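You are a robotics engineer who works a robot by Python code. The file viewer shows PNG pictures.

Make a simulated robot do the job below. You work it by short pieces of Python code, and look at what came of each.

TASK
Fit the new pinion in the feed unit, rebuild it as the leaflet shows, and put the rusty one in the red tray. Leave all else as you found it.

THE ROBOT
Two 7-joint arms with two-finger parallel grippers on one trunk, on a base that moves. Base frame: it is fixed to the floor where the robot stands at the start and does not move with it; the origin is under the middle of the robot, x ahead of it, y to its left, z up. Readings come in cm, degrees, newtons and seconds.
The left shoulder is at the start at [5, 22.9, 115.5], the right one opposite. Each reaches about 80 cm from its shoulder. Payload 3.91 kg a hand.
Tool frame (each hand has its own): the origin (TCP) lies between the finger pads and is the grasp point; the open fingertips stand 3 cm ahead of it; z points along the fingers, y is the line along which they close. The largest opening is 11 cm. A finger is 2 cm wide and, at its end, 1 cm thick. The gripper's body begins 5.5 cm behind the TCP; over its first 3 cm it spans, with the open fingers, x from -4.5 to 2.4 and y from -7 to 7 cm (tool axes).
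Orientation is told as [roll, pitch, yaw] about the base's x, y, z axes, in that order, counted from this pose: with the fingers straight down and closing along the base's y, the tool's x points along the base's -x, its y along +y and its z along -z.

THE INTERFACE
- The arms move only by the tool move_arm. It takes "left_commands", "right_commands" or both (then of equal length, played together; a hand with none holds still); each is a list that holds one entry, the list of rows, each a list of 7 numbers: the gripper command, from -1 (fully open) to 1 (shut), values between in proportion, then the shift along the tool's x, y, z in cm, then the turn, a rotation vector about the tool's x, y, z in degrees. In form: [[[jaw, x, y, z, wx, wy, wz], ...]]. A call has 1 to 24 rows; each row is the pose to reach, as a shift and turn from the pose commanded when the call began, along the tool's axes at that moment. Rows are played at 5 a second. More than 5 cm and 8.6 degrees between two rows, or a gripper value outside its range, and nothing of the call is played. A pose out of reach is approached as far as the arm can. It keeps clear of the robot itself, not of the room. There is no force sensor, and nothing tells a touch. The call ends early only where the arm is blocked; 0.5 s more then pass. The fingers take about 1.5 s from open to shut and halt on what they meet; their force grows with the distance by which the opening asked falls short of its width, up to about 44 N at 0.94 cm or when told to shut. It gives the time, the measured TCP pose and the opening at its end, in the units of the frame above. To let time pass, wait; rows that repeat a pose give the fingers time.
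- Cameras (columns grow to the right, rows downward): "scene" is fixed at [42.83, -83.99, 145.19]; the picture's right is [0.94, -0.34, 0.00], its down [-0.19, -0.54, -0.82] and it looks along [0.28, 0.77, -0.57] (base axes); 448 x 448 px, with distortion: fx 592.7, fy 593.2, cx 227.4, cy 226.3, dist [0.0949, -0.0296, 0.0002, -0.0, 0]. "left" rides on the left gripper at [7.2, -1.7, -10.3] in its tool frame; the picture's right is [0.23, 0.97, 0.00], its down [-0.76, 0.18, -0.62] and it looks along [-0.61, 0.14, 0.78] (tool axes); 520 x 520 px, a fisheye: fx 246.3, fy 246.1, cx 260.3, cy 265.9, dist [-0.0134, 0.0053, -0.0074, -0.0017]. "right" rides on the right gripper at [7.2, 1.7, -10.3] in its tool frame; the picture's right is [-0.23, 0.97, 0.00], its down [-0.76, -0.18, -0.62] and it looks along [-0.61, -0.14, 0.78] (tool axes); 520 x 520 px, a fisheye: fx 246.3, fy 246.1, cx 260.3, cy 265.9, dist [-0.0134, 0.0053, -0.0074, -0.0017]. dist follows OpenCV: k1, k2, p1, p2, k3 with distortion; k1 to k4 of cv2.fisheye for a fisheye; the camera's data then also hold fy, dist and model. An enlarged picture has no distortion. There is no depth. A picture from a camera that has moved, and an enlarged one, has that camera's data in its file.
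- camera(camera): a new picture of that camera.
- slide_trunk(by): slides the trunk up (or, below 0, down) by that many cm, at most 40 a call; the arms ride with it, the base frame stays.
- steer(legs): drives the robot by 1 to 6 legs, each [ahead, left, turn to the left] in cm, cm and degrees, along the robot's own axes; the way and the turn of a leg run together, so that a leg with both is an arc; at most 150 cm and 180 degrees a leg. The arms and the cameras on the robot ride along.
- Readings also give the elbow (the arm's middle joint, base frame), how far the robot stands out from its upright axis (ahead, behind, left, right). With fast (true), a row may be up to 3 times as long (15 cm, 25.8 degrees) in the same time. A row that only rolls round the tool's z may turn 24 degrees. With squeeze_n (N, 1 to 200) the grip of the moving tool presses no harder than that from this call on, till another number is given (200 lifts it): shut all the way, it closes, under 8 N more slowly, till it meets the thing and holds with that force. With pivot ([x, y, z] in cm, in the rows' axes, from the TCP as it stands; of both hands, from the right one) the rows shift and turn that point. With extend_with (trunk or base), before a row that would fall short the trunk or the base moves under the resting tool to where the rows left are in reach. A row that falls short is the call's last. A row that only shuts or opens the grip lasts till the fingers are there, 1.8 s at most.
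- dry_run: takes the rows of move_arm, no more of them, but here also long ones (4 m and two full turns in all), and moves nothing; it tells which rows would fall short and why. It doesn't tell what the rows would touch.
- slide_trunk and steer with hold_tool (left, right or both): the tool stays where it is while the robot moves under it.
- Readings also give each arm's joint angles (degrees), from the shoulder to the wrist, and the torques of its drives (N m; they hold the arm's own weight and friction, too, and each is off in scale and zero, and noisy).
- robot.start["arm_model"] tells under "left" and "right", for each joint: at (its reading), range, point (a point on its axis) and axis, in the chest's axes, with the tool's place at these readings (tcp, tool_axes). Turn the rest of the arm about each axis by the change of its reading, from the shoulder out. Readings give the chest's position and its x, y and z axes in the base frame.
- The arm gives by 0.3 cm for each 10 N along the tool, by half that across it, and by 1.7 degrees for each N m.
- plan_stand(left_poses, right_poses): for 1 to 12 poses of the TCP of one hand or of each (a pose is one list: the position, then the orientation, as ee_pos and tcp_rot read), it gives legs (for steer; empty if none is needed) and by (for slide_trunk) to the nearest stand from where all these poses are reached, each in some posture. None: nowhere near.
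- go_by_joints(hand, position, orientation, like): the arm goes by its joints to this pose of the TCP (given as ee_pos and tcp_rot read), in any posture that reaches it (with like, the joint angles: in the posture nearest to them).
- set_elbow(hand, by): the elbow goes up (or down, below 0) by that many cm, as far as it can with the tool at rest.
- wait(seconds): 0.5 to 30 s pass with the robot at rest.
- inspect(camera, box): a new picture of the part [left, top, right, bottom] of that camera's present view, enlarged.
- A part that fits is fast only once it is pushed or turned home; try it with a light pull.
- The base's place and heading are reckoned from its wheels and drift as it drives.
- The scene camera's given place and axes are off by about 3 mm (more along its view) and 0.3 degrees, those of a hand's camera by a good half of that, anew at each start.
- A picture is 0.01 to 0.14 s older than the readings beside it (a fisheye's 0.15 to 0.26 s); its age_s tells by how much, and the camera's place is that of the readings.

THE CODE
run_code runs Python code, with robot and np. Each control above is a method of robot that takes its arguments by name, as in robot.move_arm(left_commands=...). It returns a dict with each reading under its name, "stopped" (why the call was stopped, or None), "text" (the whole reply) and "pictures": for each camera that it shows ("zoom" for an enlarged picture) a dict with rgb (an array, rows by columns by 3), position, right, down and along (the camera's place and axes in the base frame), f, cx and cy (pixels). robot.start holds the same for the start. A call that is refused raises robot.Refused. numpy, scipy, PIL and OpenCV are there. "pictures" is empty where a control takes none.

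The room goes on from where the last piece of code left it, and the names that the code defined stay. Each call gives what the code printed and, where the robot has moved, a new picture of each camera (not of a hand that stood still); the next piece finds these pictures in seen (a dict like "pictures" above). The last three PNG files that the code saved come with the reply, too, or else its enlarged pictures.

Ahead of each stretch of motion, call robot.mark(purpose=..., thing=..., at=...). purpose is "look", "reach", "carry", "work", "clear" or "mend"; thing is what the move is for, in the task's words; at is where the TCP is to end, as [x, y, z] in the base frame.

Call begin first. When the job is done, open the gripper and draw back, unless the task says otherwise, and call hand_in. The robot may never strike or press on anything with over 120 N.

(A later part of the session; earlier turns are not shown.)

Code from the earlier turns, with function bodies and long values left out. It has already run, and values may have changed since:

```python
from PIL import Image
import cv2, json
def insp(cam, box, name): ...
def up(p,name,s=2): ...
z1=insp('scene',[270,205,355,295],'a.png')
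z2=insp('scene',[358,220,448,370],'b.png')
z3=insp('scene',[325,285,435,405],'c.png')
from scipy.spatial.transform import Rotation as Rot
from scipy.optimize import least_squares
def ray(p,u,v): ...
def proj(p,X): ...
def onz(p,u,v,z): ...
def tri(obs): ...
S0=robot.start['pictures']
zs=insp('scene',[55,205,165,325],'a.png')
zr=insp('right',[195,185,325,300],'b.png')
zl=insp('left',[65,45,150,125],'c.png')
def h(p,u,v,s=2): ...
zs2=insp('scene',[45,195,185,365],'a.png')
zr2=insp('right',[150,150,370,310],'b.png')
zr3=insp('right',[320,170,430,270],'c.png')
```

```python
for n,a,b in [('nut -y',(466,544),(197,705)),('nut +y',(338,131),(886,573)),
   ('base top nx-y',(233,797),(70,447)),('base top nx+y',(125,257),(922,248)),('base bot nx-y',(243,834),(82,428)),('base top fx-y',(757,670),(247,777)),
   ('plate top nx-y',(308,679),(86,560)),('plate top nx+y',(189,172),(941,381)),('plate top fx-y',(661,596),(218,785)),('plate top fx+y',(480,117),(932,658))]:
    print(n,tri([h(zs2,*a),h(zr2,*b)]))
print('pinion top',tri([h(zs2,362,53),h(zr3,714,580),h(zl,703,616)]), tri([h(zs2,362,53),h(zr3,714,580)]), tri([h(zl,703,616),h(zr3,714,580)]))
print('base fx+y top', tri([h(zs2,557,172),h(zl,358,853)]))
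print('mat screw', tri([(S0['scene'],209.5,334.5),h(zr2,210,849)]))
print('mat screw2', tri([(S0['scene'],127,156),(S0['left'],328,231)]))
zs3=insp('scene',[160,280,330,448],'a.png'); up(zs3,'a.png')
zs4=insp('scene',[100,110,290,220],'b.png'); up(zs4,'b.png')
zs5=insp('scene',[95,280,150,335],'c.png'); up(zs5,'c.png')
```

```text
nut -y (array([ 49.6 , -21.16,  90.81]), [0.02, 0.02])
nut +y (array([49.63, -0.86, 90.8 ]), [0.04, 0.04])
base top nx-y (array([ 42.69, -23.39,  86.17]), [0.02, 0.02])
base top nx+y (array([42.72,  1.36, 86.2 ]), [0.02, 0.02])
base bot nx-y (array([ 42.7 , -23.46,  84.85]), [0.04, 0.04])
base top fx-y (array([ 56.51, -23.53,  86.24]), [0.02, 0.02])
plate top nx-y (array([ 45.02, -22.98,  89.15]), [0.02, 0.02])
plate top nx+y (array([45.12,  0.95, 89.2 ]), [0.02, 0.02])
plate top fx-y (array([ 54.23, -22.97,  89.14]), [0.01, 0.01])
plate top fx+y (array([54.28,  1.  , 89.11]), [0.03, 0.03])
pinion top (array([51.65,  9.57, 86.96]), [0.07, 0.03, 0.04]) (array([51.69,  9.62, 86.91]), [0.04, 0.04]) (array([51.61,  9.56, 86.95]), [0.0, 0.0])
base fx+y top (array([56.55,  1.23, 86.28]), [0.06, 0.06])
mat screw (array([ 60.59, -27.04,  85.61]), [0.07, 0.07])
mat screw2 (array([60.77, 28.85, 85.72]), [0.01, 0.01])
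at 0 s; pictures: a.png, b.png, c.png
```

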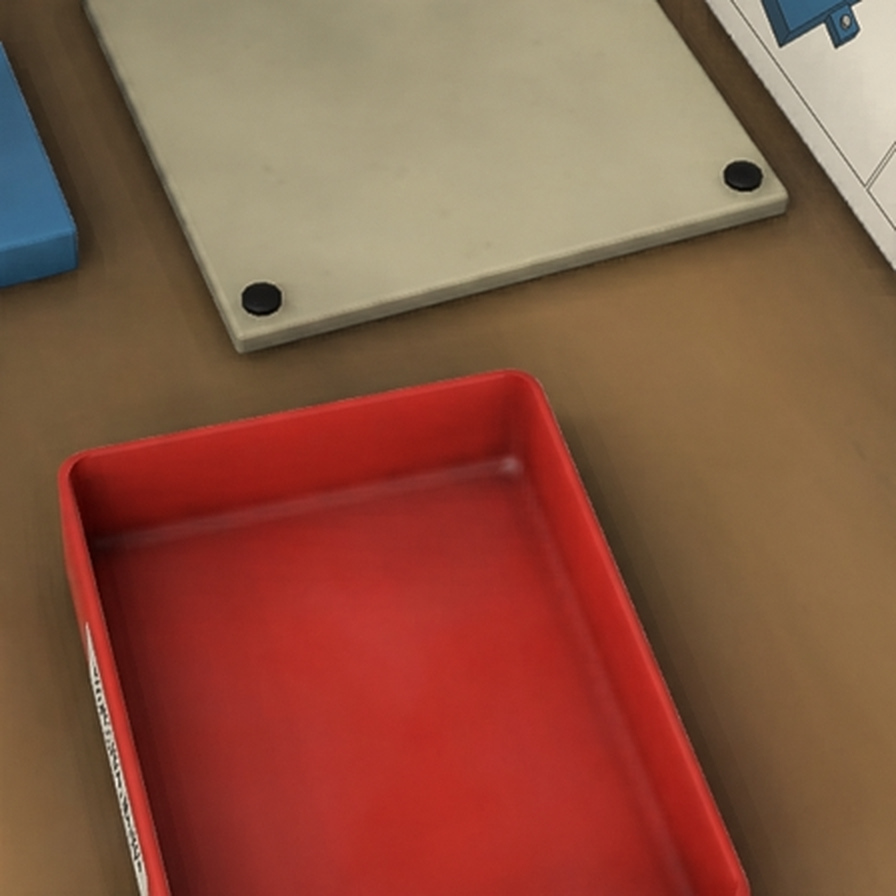

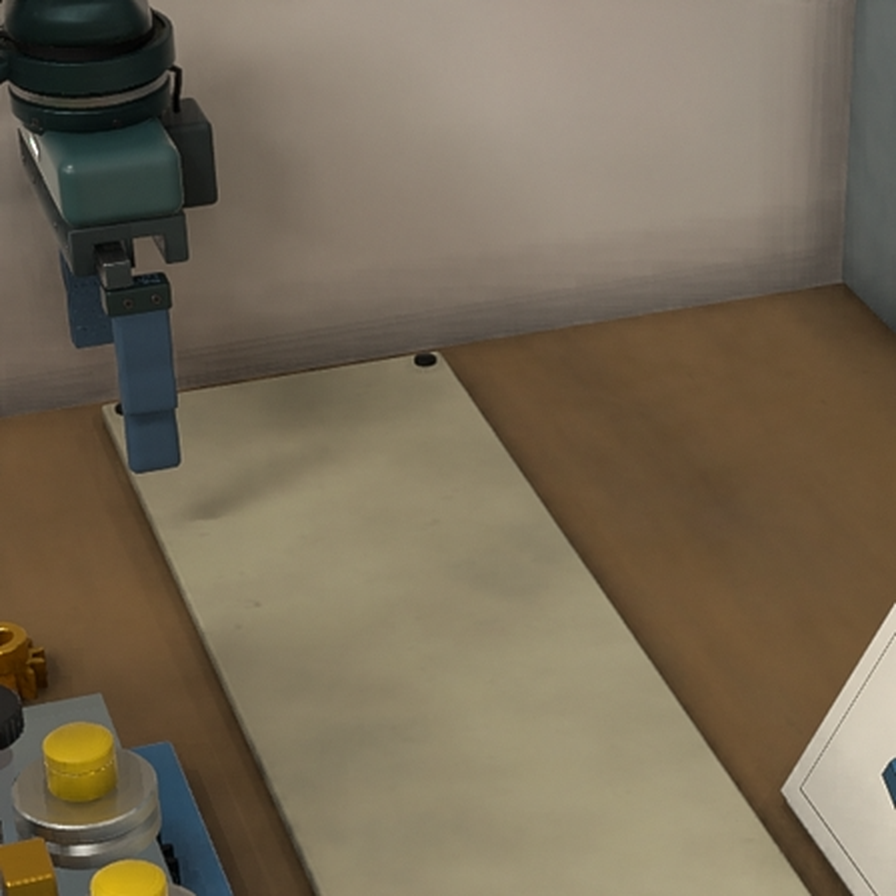

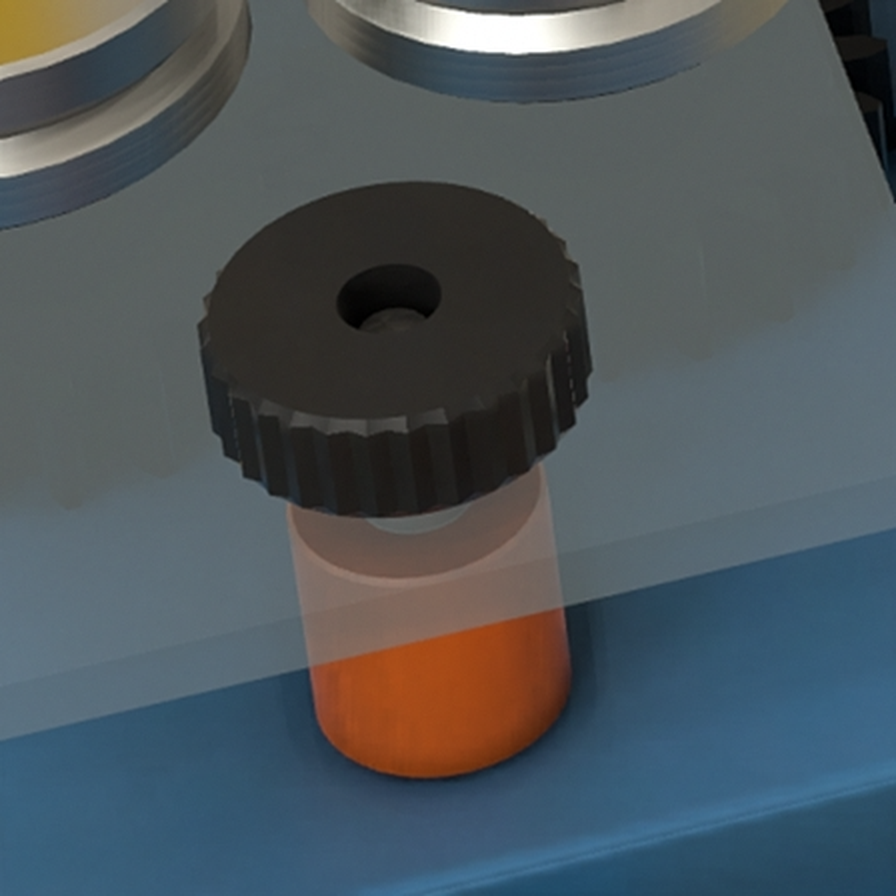

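```python
def circ(c,r,z,n=90):
    t=np.linspace(0,2*np.pi,n+1); return np.stack([c[0]+r*np.cos(t),c[1]+r*np.sin(t),np.full_like(t,z)],1)
def overlay(p,curves,name,s=2,pts=()):
    im=np.array(Image.fromarray(p['rgb']).resize((p['rgb'].shape[1]*s,p['rgb'].shape[0]*s),Image.LANCZOS))
    for c in curves:
        col=(0,255,0)
        if isinstance(c,tuple): c,col=c
        q=(proj(p,c)+0.5)*s-0.5
        cv2.polylines(im,[np.round(q*16).astype(np.int32)],False,col,1,cv2.LINE_AA,4)
    for X in pts:
        q=((proj(p,X)[0]+0.5)*s-0.5).round().astype(int)
        cv2.drawMarker(im,tuple(int(a) for a in q),(255,0,255),cv2.MARKER_CROSS,10,1)
    Image.fromarray(im).save(name)
C=np.array([49.63,-11.03])
shaft={'A':C+[-2.62,-3.98],'B':C+[-2.62,3.98],'C':C+[2.62,-3.98],'D':C+[2.62,3.98]}
nuts={'R':np.array([49.6,-21.16]),'L':np.array([49.63,-0.86])}
cv=[]
for k,c in shaft.items():
    cv+= [circ(c,1.1,92.6),circ(c,1.1,90.95),(circ(c,2.4,90.95),(255,0,0)),(circ(c,2.4,89.2),(255,0,0))]
for k,c in nuts.items():
    cv+= [circ(c,1.5,90.8),circ(c,1.6,89.8),(circ(c,1.05,88.6),(0,0,255)),(circ(c,1.05,86.2),(0,0,255))]
overlay(zs,cv,'a.png'); overlay(zr,cv,'b.png'); overlay(zs5,cv,'c.png')
print('mat',[onz(*h(zs3,u,v),85.45).round(2) for u,v in [(240,338),(788,195)]],[onz(*h(zs4,u,v),85.45).round(2) for u,v in [(102,405),(437,351)]])
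print('mat bot',onz(*h(zs3,241,353),84.85), 'tray', [onz(*h(zs3,u,v),88.5).round(2) for u,v in [(60,460),(530,372),(748,890)]],[onz(*h(zs3,u,v),85.0).round(2) for u,v in [(512,465)]])
print('leaflet foot',onz(S0['scene'],267,237,84.85),onz(S0['scene'],407,440,84.85))
print('wall',onz(*h(zs4,845,286),84.85))
```

```text
mat [array([ 59.73, -28.01,  85.45]), array([ 75.63, -27.97,  85.45])] [array([59.77, 29.82, 85.45]), array([75.59, 29.83, 85.45])]
mat bot [ 59.75428133 -27.97451458  84.85      ] tray [array([ 53.6 , -33.21,  88.5 ]), array([ 65.2 , -34.37,  88.5 ]), array([ 63.91, -49.36,  88.5 ])] [array([ 64.95, -34.09,  85.  ])]
leaflet foot [77.74365913 -7.25365778 84.85      ] [ 77.23991258 -49.97196752  84.85      ]
wall [96.91863231 30.90954769 84.85      ]
at 0 s; pictures: a.png, b.png, c.png
```

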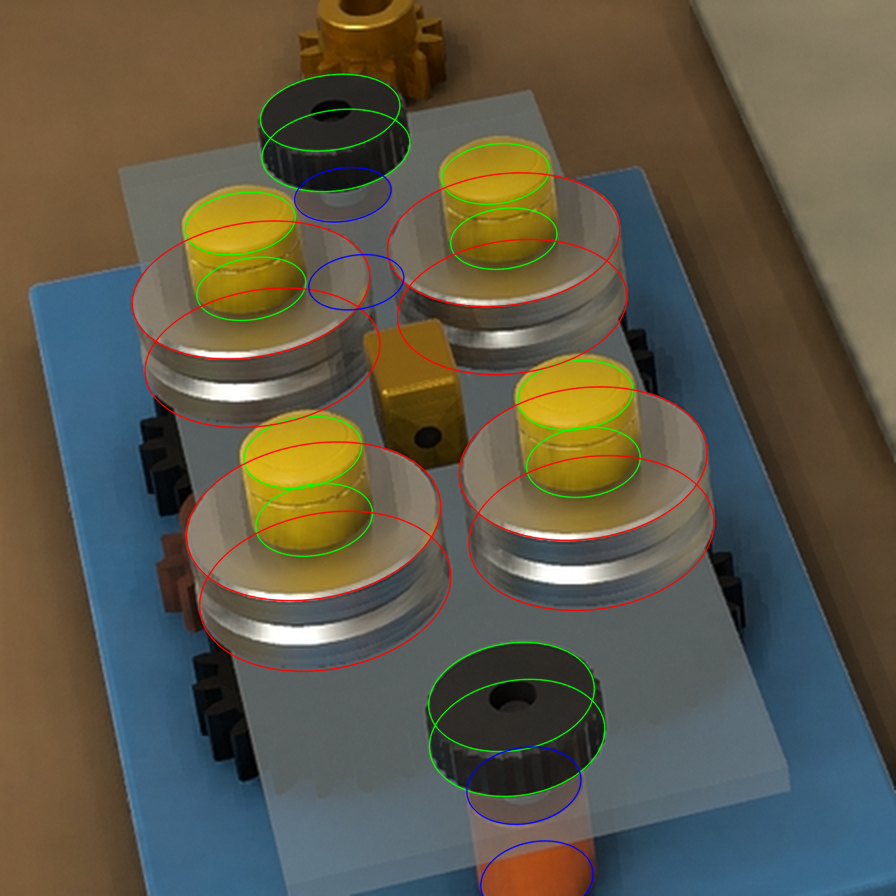

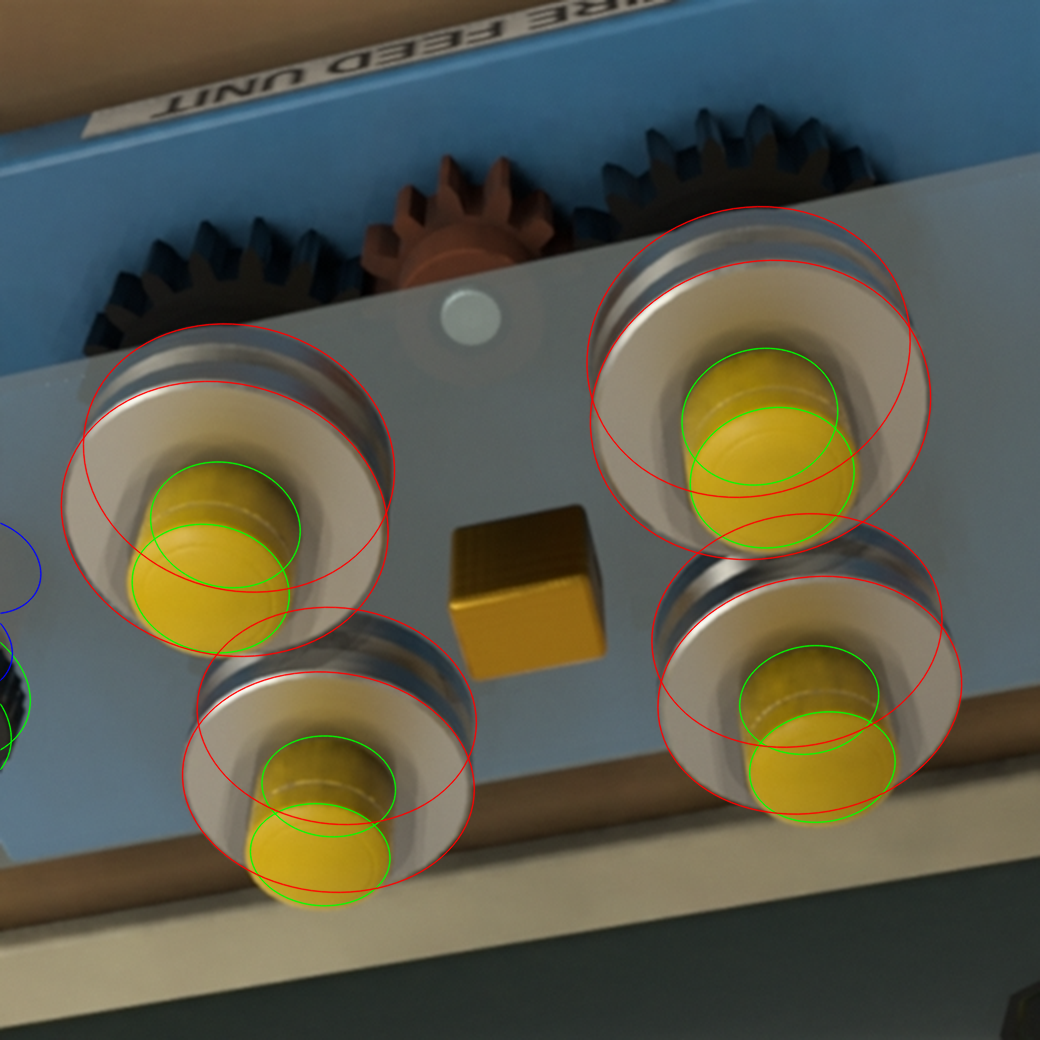

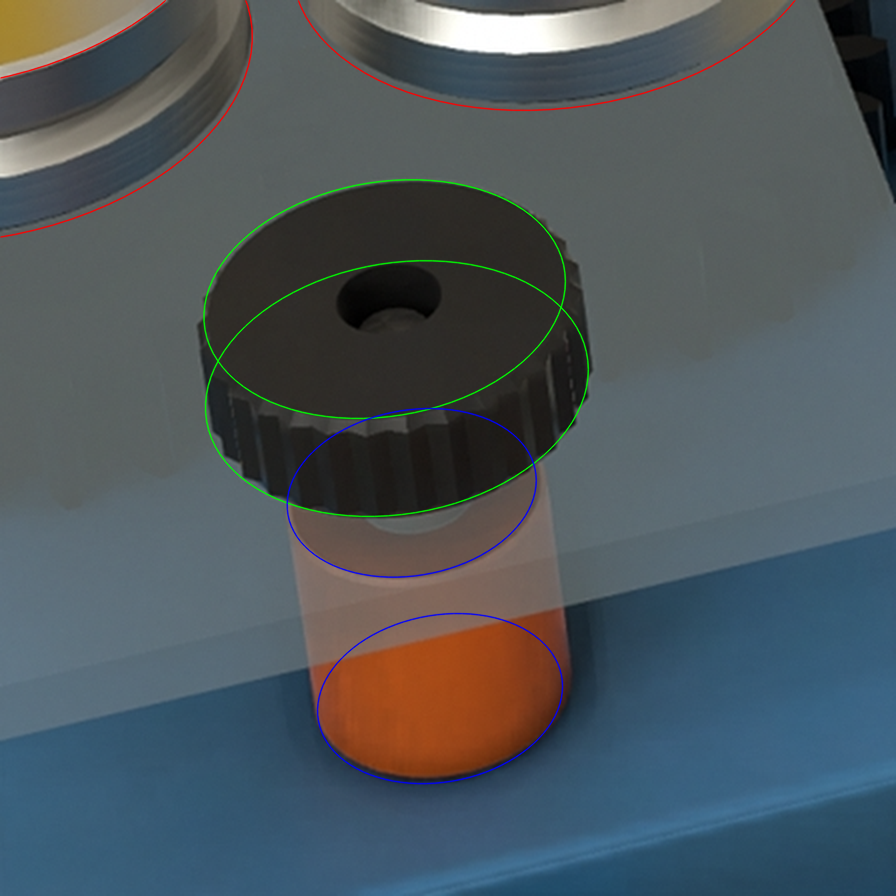

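```python
R0=S0['right']
print('table edge',[onz(R0,u,v,84.85).round(1) for u,v in [(100,190),(200,150),(350,122),(480,128)]])
print('floor feats',[onz(R0,u,v,0).round(1) for u,v in [(180,148),(340,112),(345,60),(357,105),(220,62),(310,43)]])
L0=S0['left']
print('table left edge',[onz(L0,u,v,84.85).round(1) for u,v in [(421,60),(380,170),(325,290)]])
zf=insp('right',[150,0,400,170],'a.png'); up(zf,'a.png')
def Rtool(rpy):
    return Rot.from_euler('xyz',rpy,degrees=True).as_matrix()@np.diag([-1.,1,-1])
print(robot.plan_stand(right_poses=[[47,-15,94,0,0,0],[49.6,-1,92,0,0,0],[63,-24,88.7,0,0,0],[69,-24,88.7,0,0,0],[69,-5,88.7,0,0,0],[63,-2,88.7,0,0,0],[58,-42,89,0,0,0],[51.6,9.6,89,0,0,0]]))
zg=insp('right',[110,180,230,300],'b.png'); zh=insp('right',[325,180,445,300],'c.png')
Rt=Rtool(robot.start['right_tcp_rot']); Pt=np.array(robot.start['right_ee_pos'])
def fing(P,R,op):
    cs=[]
    for s in (-1,1):
        y=s*op/2
        cs.append(P+np.array([[1,y,-3],[1,y,3],[-1,y,3],[-1,y,-3]])@R.T)
        cs.append(P+np.array([[1,y,3],[1,y+s,3],[-1,y+s,3],[-1,y,3]])@R.T)
    return cs
overlay(zg,fing(Pt,Rt,11),'b.png');overlay(zh,fing(Pt,Rt,11),'c.png')
```

```text
table edge [array([ 37.4, -31.8,  84.8]), array([ 37.4, -15.6,  84.8]), array([37.6,  2.5, 84.8]), array([37.9, 25.4, 84.8])]
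floor feats [array([ 44.6, -48.6,   0. ]), array([44.2, 26.9,  0. ]), array([18.8, 34. ,  0. ]), array([41.4, 35.8,  0. ]), array([ 10.5, -19.5,   0. ]), array([ 9.2, 20. ,  0. ])]
table left edge [array([43.9, 31.8, 84.8]), array([54.6, 31.5, 84.8]), array([67.9, 31.7, 84.8])]
{'stopped': None, 'text': 'legs: [[22.5, 0.0, 0.0]]\nby: 10.0', 'legs': [[22.5, 0.0, 0.0]], 'by': 10.0, 'pictures': {}}
at 0 s; pictures: scene, a.png, b.png, c.png
```

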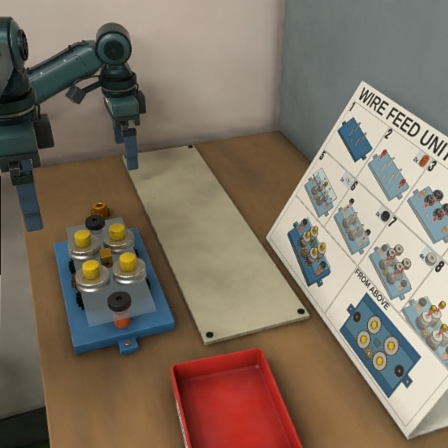

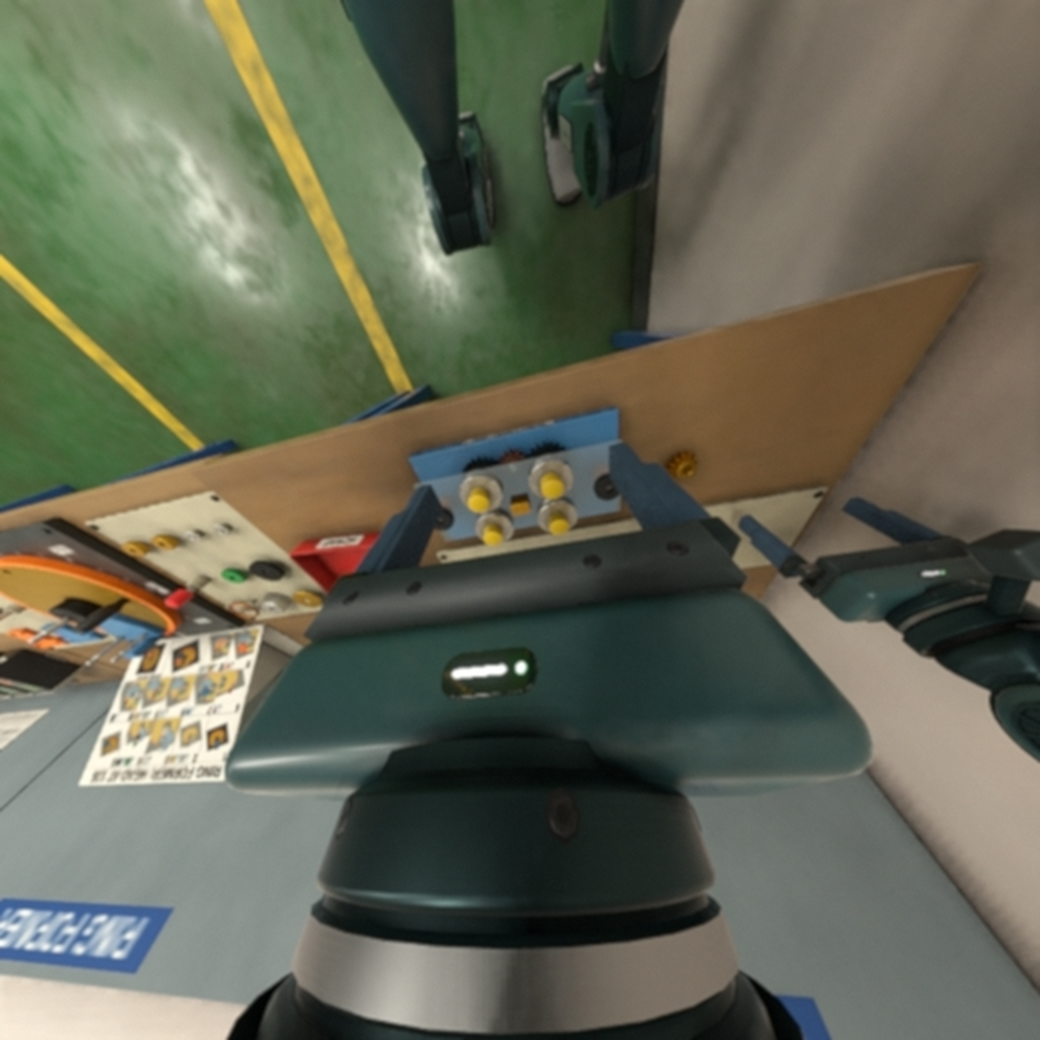

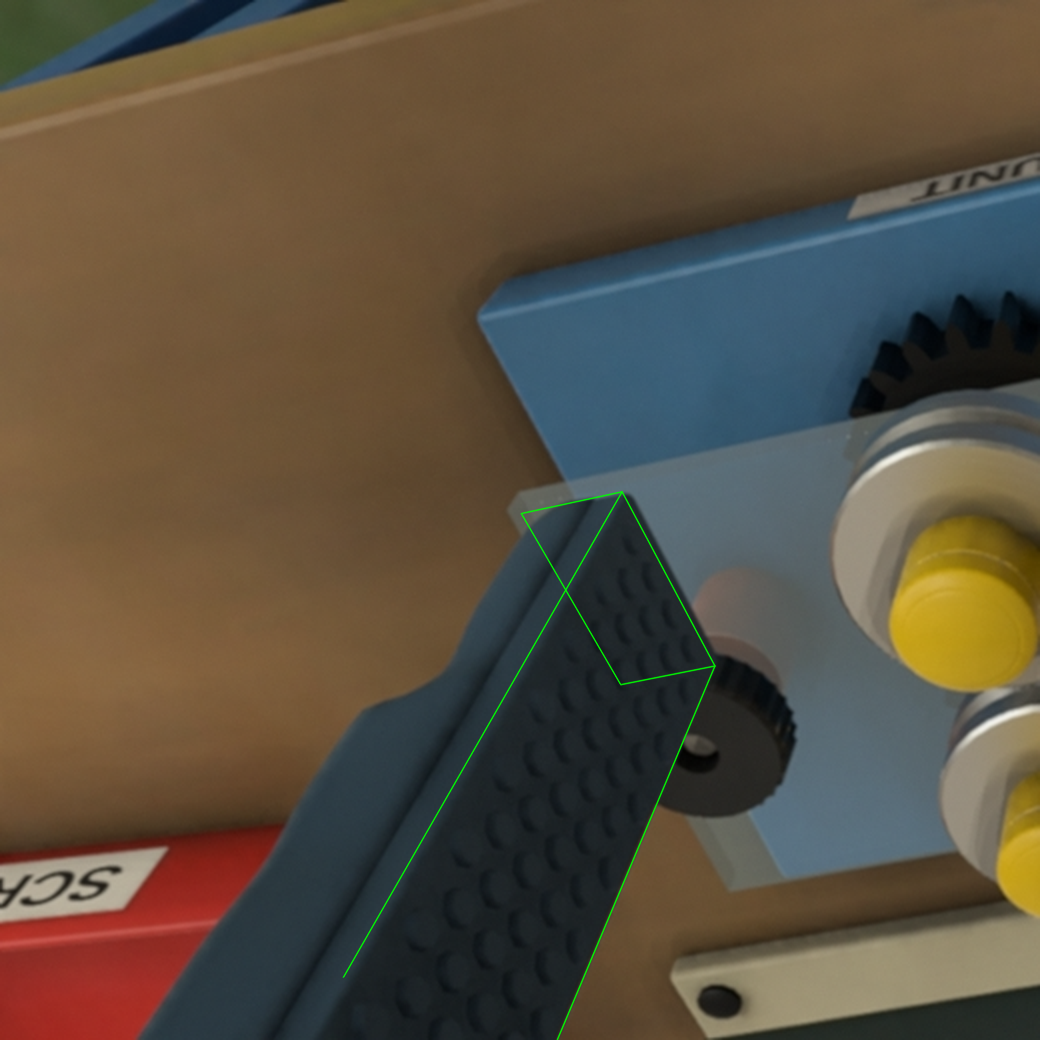

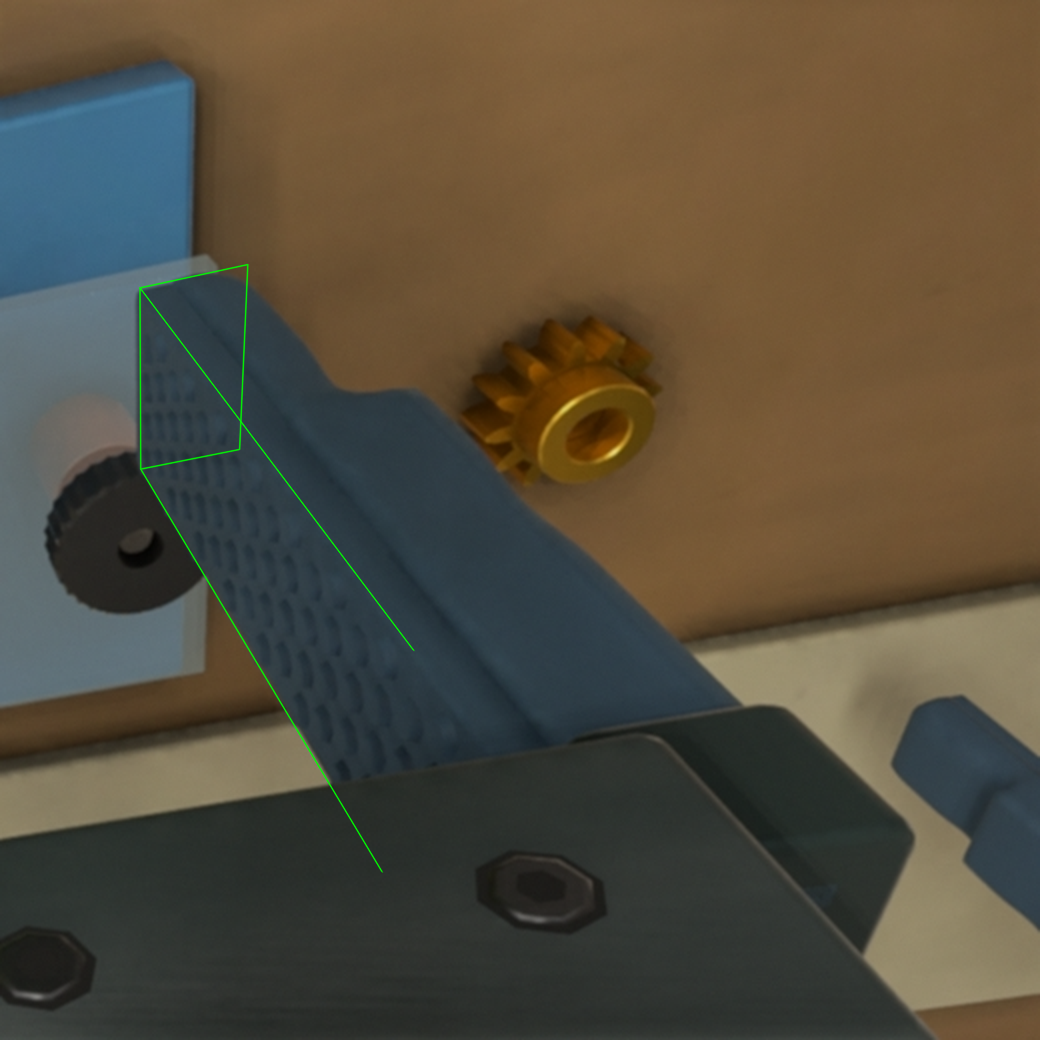

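```python
AM=robot.start['arm_model']
def fk(hand,q):
    m=AM[hand]; T=np.eye(4); pts=[]
    for i in range(7):
        a=np.array(m['axis'][i]); a=a/np.linalg.norm(a); p=np.array(m['point'][i])
        pts.append((T@np.r_[p,1])[:3])
        Ri=Rot.from_rotvec(a*np.radians(q[i]-m['at'][i])).as_matrix()
        Ti=np.eye(4); Ti[:3,:3]=Ri; Ti[:3,3]=p-Ri@p
        T=T@Ti
    P=(T@np.r_[m['tcp'],1])[:3]; R=T[:3,:3]@np.array(m['tool_axes']).T
    return P,R,np.array(pts)
def ik(hand,P,rpy,q0,chest,w=0.002):
    m=AM[hand]; lo,hi=np.array(m['range']).T; Rd=Rtool(rpy); Pd=np.array(P)-chest
    def f(q):
        p,R,_=fk(hand,q)
        return np.r_[p-Pd,np.degrees(Rot.from_matrix(R@Rd.T).as_rotvec())*0.5,w*(q-q0)]
    s=least_squares(f,np.clip(q0,lo+.01,hi-.01),bounds=(lo,hi))
    return s.x.round(0),round(float(np.linalg.norm(s.fun[:6])),2),(fk(hand,s.x)[2][3]+chest).round(0)
qR=np.array(robot.start['right_joint angles']); qL=np.array(robot.start['left_joint angles'])
for dx in (12,15):
    ch=np.array([dx,0,115.5]); print('dx',dx)
    for P in [[47,-15,94],[47,-7,94],[49.6,-21,92.8],[49.6,-1,92.8],[63,-24,88.7],[69,-24,88.7],[69,-5,88.7],[63,-2,88.7],[63,5,88.7],[58,-42,89],[51.6,9.6,89],[45.7,-11,90]]:
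        print(P,*ik('right',P,[0,0,0],qR,ch))
    for P in [[49.6,-11,92.3],[49.6,-11,98],[66,14,88.7],[51.6,9.6,89],[45.7,-11,90]]:
        print('L',P,*ik('left',P,[0,0,0],qL,ch))
```

```text
dx 12
[47, -15, 94] [  92.   46.  -97.  126.  -92.   84. -100.] 0.0 [ 40. -44. 116.]
[47, -7, 94] [ 92.  30. -97. 120. -92.  84. -90.] 0.0 [ 45. -37. 116.]
[49.6, -21, 92.8] [  91.   56.  -99.  122.  -94.   83. -113.] 0.0 [ 36. -48. 116.]
[49.6, -1, 92.8] [ 90.  18. -97. 107. -92.  83. -91.] 0.0 [ 47. -31. 115.]
[63, -24, 88.7] [  87.   44. -100.   88.  -92.   78. -136.] 0.0 [ 41. -43. 114.]
[69, -24, 88.7] [  86.   35.  -98.   69.  -89.   79. -146.] 0.0 [ 44. -39. 113.]
[69, -5, 88.7] [  85.    9.  -98.   57.  -89.   80. -132.] 0.0 [ 48. -26. 113.]
[63, -2, 88.7] [  86.   12.  -99.   74.  -91.   80. -117.] 0.0 [ 48. -27. 113.]
[63, 5, 88.7] [  86.   -1.  -99.   62.  -90.   80. -117.] 0.0 [ 48. -20. 113.]
[58, -42, 89] [  88.   69. -101.   90.  -91.   77. -158.] 0.0 [ 30. -51. 115.]
[51.6, 9.6, 89] [ 86.  -2. -99.  84. -93.  80. -93.] 0.0 [ 48. -20. 113.]
[45.7, -11, 90] [  87.   38. -100.  125.  -99.   81.  -92.] 0.0 [ 43. -41. 114.]
L [49.6, -11, 92.3] [  57.  -10.  -63.   86.   51. -115.   79.] 0.0 [ 43.  16. 100.]
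L [49.6, -11, 98] [  68.   -9.  -65.   87.   65. -115.   85.] 0.0 [ 46.  16. 105.]
L [66, 14, 88.7] [  49.    9.  -31.   76.   32. -115.   30.] 0.0 [41. 27. 97.]
L [51.6, 9.6, 89] [  46.   24.  -53.  111.   55. -115.   66.] 0.0 [39. 34. 96.]
L [45.7, -11, 90] [  52.   -9.  -67.   93.   50. -115.   84.] 0.0 [41. 16. 97.]
dx 15
[47, -15, 94] [ 92.  48. -98. 132. -93.  85. -95.] 0.0 [ 42. -45. 116.]
[47, -7, 94] [ 91.  30. -97. 126. -92.  84. -85.] 0.0 [ 48. -37. 116.]
[49.6, -21, 92.8] [  91.   59.  -99.  129.  -95.   83. -110.] 0.0 [ 38. -48. 116.]
[49.6, -1, 92.8] [ 90.  18. -97. 113. -93.  83. -85.] 0.0 [ 50. -31. 115.]
[63, -24, 88.7] [  87.   48. -100.   96.  -93.   78. -131.] 0.0 [ 42. -45. 114.]
[69, -24, 88.7] [  87.   40.  -99.   79.  -90.   79. -140.] 0.0 [ 45. -41. 114.]
[69, -5, 88.7] [  86.   13.  -99.   68.  -90.   80. -125.] 0.0 [ 51. -28. 113.]
[63, -2, 88.7] [  86.   14.  -99.   83.  -92.   80. -111.] 0.0 [ 50. -29. 113.]
[63, 5, 88.7] [  86.    2.  -99.   71.  -91.   80. -110.] 0.0 [ 51. -22. 113.]
[58, -42, 89] [  88.   74. -101.   98.  -92.   77. -156.] 0.0 [ 31. -52. 115.]
[51.6, 9.6, 89] [  86.   -2. -100.   90.  -94.   81.  -88.] 0.0 [ 51. -20. 113.]
[45.7, -11, 90] [  86.   39. -101.  131. -101.   82.  -87.] 0.0 [ 45. -41. 114.]
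L [49.6, -11, 92.3] [  57.   -9.  -67.   92.   55. -115.   86.] 0.0 [ 46.  16. 100.]
L [49.6, -11, 98] [  68.   -8.  -67.   93.   68. -115.   92.] 0.0 [ 49.  17. 105.]
L [66, 14, 88.7] [  48.   16.  -38.   86.   41. -115.   38.] 0.0 [43. 30. 96.]
L [51.6, 9.6, 89] [  45.   26.  -55.  117.   57. -115.   71.] 0.0 [41. 35. 96.]
L [45.7, -11, 90] [  52.   -8.  -71.   98.   53. -115.   91.] 0.0 [44. 17. 97.]
at 0 s; pictures: none, as the robot has not moved
```

```python
robot.mark(purpose="reach",thing="yellow cap of the feed unit",at=[55.7,-9.1,103.7])
r=robot.steer(legs=[[15,0,0]])
print(r['text'])
```

```text
clock: 1.7
left_ee_pos: [74.33, 23.0, 92.35]
left_tcp_rot: [0.0, 0.0, 0.0]
left_opening: 11.01
left_joint angles: [57.0, 8.8, -15.6, 60.9, 19.8, -115.1, 10.1]
left_joint torques: [16.05, 1.38, 0.31, 4.54, -0.09, -0.05, -0.02]
left_elbow: [46.95, 27.18, 100.14]
right_ee_pos: [55.4, -9.06, 103.68]
right_tcp_rot: [0.0, 0.0, 0.0]
right_opening: 10.99
right_joint angles: [101.2, 32.3, -89.6, 108.5, -79.1, 93.0, -103.5]
right_joint torques: [18.9, -0.21, 8.07, -0.78, -0.15, 0.15, -0.04]
right_elbow: [46.67, -37.65, 120.69]
trunk travel left (down, up): [-37.5, 12.8]
robot x, y, heading: [14.96, 0.22, -0.1]
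stands out: [64.0, 29.5, 32.9, 43.4]
chest position: [14.86, 0.13, 115.43]
chest axes: [[1.0, -0.0004, -0.0003], [0.0004, 1.0, 0.0], [0.0003, 0.0, 1.0]]
at 2 s; pictures: scene, right, left
```

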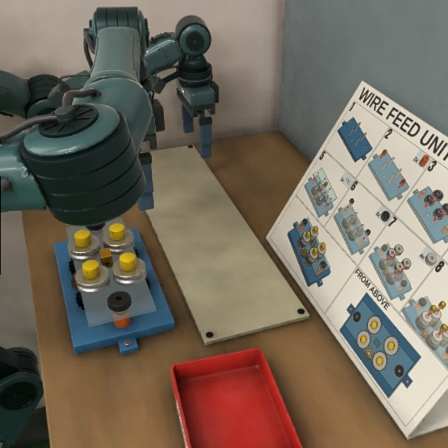

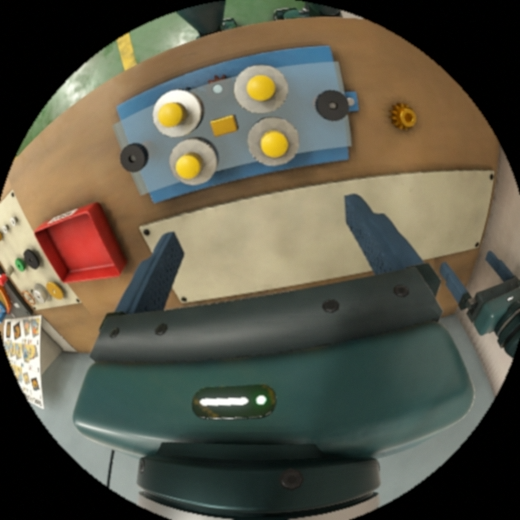

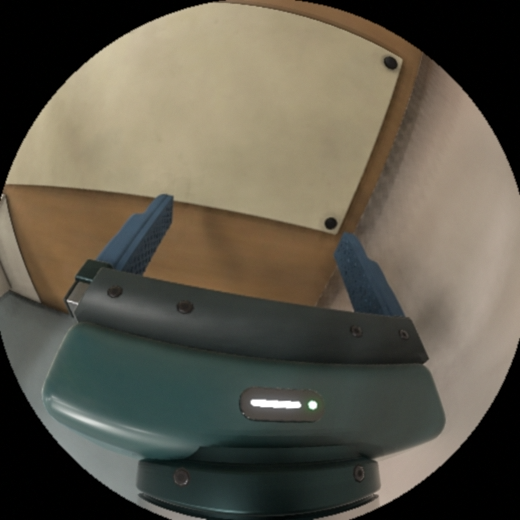

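```python
r_st=r
z1=insp('right',[145,60,305,190],'a.png'); overlay(z1,cv,'a.png')
z2=insp('right',[110,130,165,185],'b.png'); overlay(z2,cv,'b.png')
z3=insp('right',[305,75,425,145],'c.png'); overlay(z3,cv,'c.png')
print({k:v for k,v in z1.items() if k!='rgb'})
print({k:v for k,v in seen['right'].items() if k!='rgb'})
```

```text
{'position': array([ 48.27,  -7.29, 114.  ]), 'right': array([ 2.290e-01,  9.734e-01, -5.000e-04]), 'down': array([ 0.7609, -0.1786,  0.6238]), 'along': array([ 0.607 , -0.1433, -0.7817]), 'f': 537.3, 'cx': 386.0, 'cy': 691.4, 'age_s': 0.218}
{'position': array([ 48.27,  -7.29, 114.  ]), 'right': array([ 2.290e-01,  9.734e-01, -5.000e-04]), 'down': array([ 0.7609, -0.1786,  0.6238]), 'along': array([ 0.607 , -0.1433, -0.7817]), 'f': 246.3, 'cx': 260.3, 'cy': 265.9, 'fy': 246.1, 'dist': array([-0.0134,  0.0053, -0.0074, -0.0017]), 'model': 'fisheye', 'age_s': 0.218}
at 2 s; pictures: a.png, b.png, c.png
```

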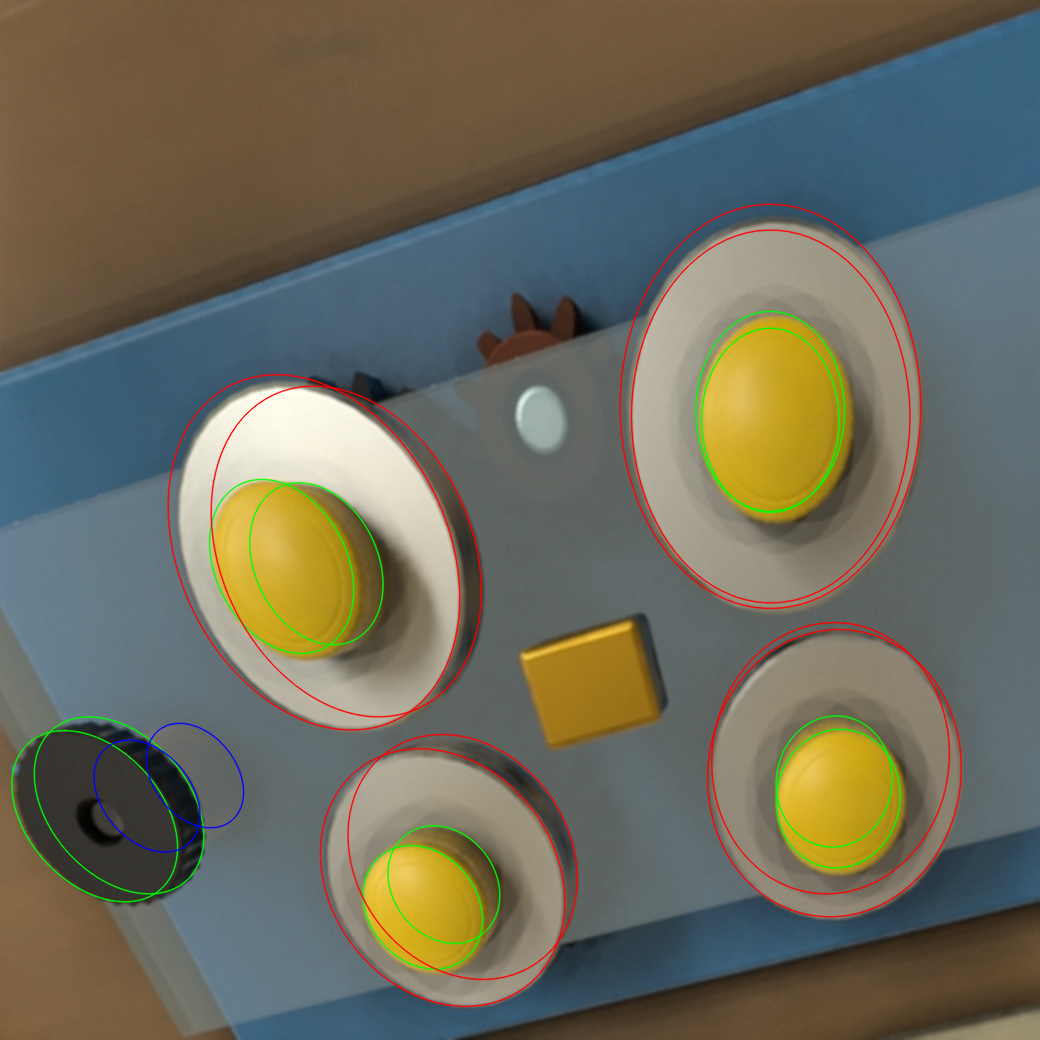

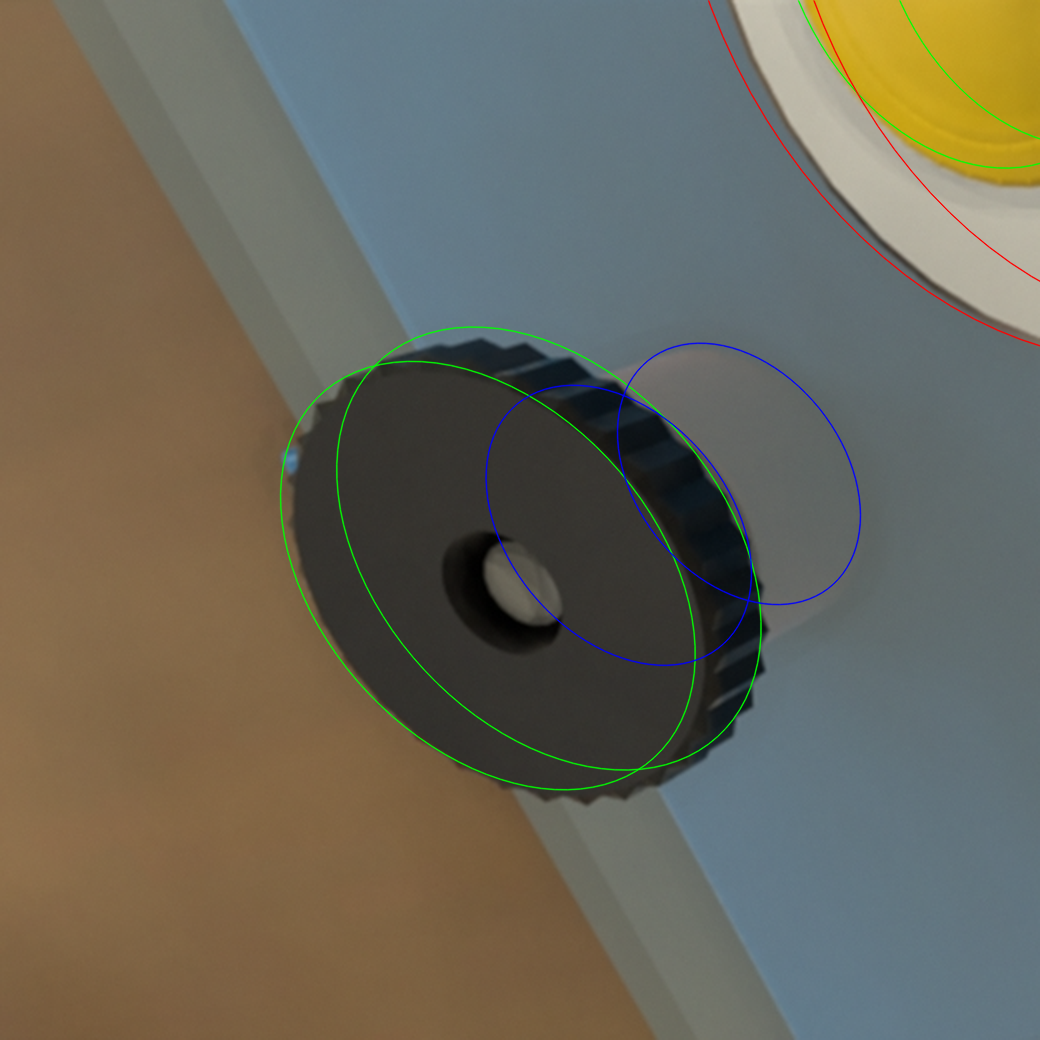

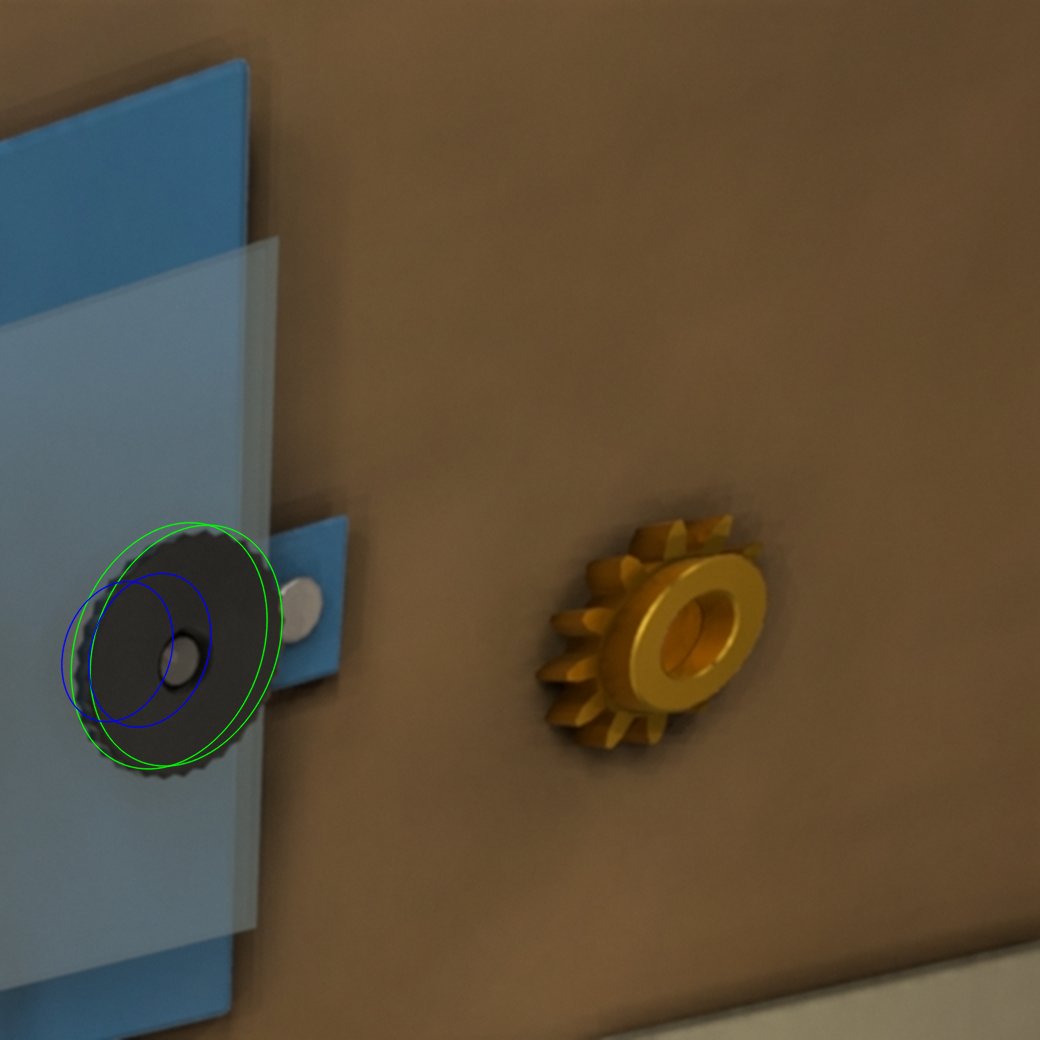

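```python
from scipy.ndimage import map_coordinates, gaussian_filter
def sample(p,X,sig=0):
    q=proj(p,X.reshape(-1,3)); im=p['rgb'].astype(float)
    if sig: im=gaussian_filter(im,(sig,sig,0))
    return np.stack([map_coordinates(im[...,c],[q[:,1],q[:,0]],order=1,mode='constant') for c in range(3)],-1).reshape(X.shape[:-1]+(3,))
def ortho(p,c,half,z,name=None,n=900,curves=(),gain=1,gamma=1):
    # picture: up = +x, left = +y
    t=np.linspace(half,-half,n); Xg,Yg=np.meshgrid(c[0]+t,c[1]+t,indexing='ij')
    im=sample(p,np.stack([Xg,Yg,np.full_like(Xg,z)],-1))
    im=np.ascontiguousarray(np.clip(255*(im*gain/255)**gamma,0,255).astype(np.uint8))
    def px(X): X=np.atleast_2d(X); return np.stack([(c[1]+half-X[:,1]),(c[0]+half-X[:,0])],1)*(n-1)/(2*half)
    for cc in curves:
        col=(0,255,0)
        if isinstance(cc,tuple): cc,col=cc
        cv2.polylines(im,[np.round(px(cc)*16).astype(np.int32)],False,col,1,cv2.LINE_AA,4)
    for v in range(int(np.ceil(c[0]-half)),int(c[0]+half)+1):
        y=int(px([v,c[1]])[0,1]); cv2.line(im,(0,y),(12,y),(255,255,0),1); cv2.putText(im,str(v),(14,y+4),0,0.45,(255,255,0),1)
    for v in range(int(np.ceil(c[1]-half)),int(np.floor(c[1]+half))+1):
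        x=int(px([c[0],v])[0,0]); cv2.line(im,(x,0),(x,12),(255,255,0),1); cv2.putText(im,str(v),(x-10,26),0,0.45,(255,255,0),1)
    if name: Image.fromarray(im).save(name)
    return im
def fitc(p,c,r,z,w=0.2,arcs=((0,360),),fixr=False,it=2):
    c=np.array(c[:2],float)
    th=np.radians(np.concatenate([np.arange(a,b,3.) for a,b in arcs]))
    for _ in range(it):
        rr=np.linspace(r-w,r+w,61)
        X=np.stack([c[0]+np.outer(np.cos(th),rr),c[1]+np.outer(np.sin(th),rr),np.full((len(th),61),z)],-1)
        v=sample(p,X,0.7); g=np.linalg.norm(np.gradient(v,axis=1),axis=2); k=g.argmax(1)
        P=X[np.arange(len(th)),k,:2]
        r0=r
        s=least_squares(lambda a:np.linalg.norm(P-a[:2],axis=1)-(r0 if fixr else a[2]),[*c,r],loss='cauchy',f_scale=0.015)
        c=s.x[:2]; r=r0 if fixr else s.x[2]; w=max(w*0.6,0.08)
    return c.round(3),round(float(r),3),round(float(np.median(abs(s.fun))),3)
def look(X,half,cam='right',pic=None):
    p=pic or robot.camera(camera=cam)['pictures'][cam]
    X=np.array(X,float); 
    q=proj(p,np.array([X+np.array([a,b,0])*half for a in(-1,1) for b in(-1,1)]))
    lo,hi=q.min(0),q.max(0); m=(lo+hi)/2; s=max((hi-lo).max()/2,12)
    W=p['rgb'].shape[1]
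    box=[max(0,m[0]-s),max(0,m[1]-s),min(W,m[0]+s),min(W,m[1]+s)]
    return robot.inspect(camera=cam,box=[int(round(b)) for b in box])['pictures']['zoom']
pr=seen['right']
for k,c in shaft.items():
    z=look([*c,92],3,pic=pr)
    print(k,'cap',fitc(z,c+[.05,.05],1.12,92.55),'roller',fitc(z,c+[.05,.05],2.35,90.95,w=0.15))
for k,c in nuts.items():
    z=look([*c,90.8],2,pic=pr); print(k,fitc(z,c+[.07,.05],0.42,90.8,w=0.12))
ortho(z1,C,8,88.3,'a.png')
z=look([51.7,9.6,86.5],2.5,pic=pr); print(fitc(z,[51.7,9.6],0.55,86.95),fitc(z,[51.7,9.6],1.1,86.95)); ortho(z,[51.7,9.6],2.5,86.05,'b.png')
z=look([45.9,-11,87.5],3,pic=pr); ortho(z,[45.9,-11],3,87.4,'c.png',gamma=0.7)
```

```text
A cap (array([ 47.08 , -14.976]), 1.134, 0.006) roller (array([ 47.091, -14.949]), 2.309, 0.003)
B cap (array([47.123, -6.98 ]), 1.141, 0.004) roller (array([47.129, -6.985]), 2.307, 0.005)
C cap (array([ 52.312, -15.002]), 1.144, 0.004) roller (array([ 52.339, -14.955]), 2.334, 0.015)
D cap (array([52.354, -7.002]), 1.145, 0.004) roller (array([52.33 , -7.008]), 2.379, 0.004)
R (array([ 49.675, -21.118]), 0.429, 0.006)
L (array([49.686, -0.872]), 0.358, 0.02)
(array([51.8  ,  9.483]), 0.626, 0.009) (array([51.812,  9.487]), 1.131, 0.005)
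at 2 s; pictures: a.png, b.png, c.png
```

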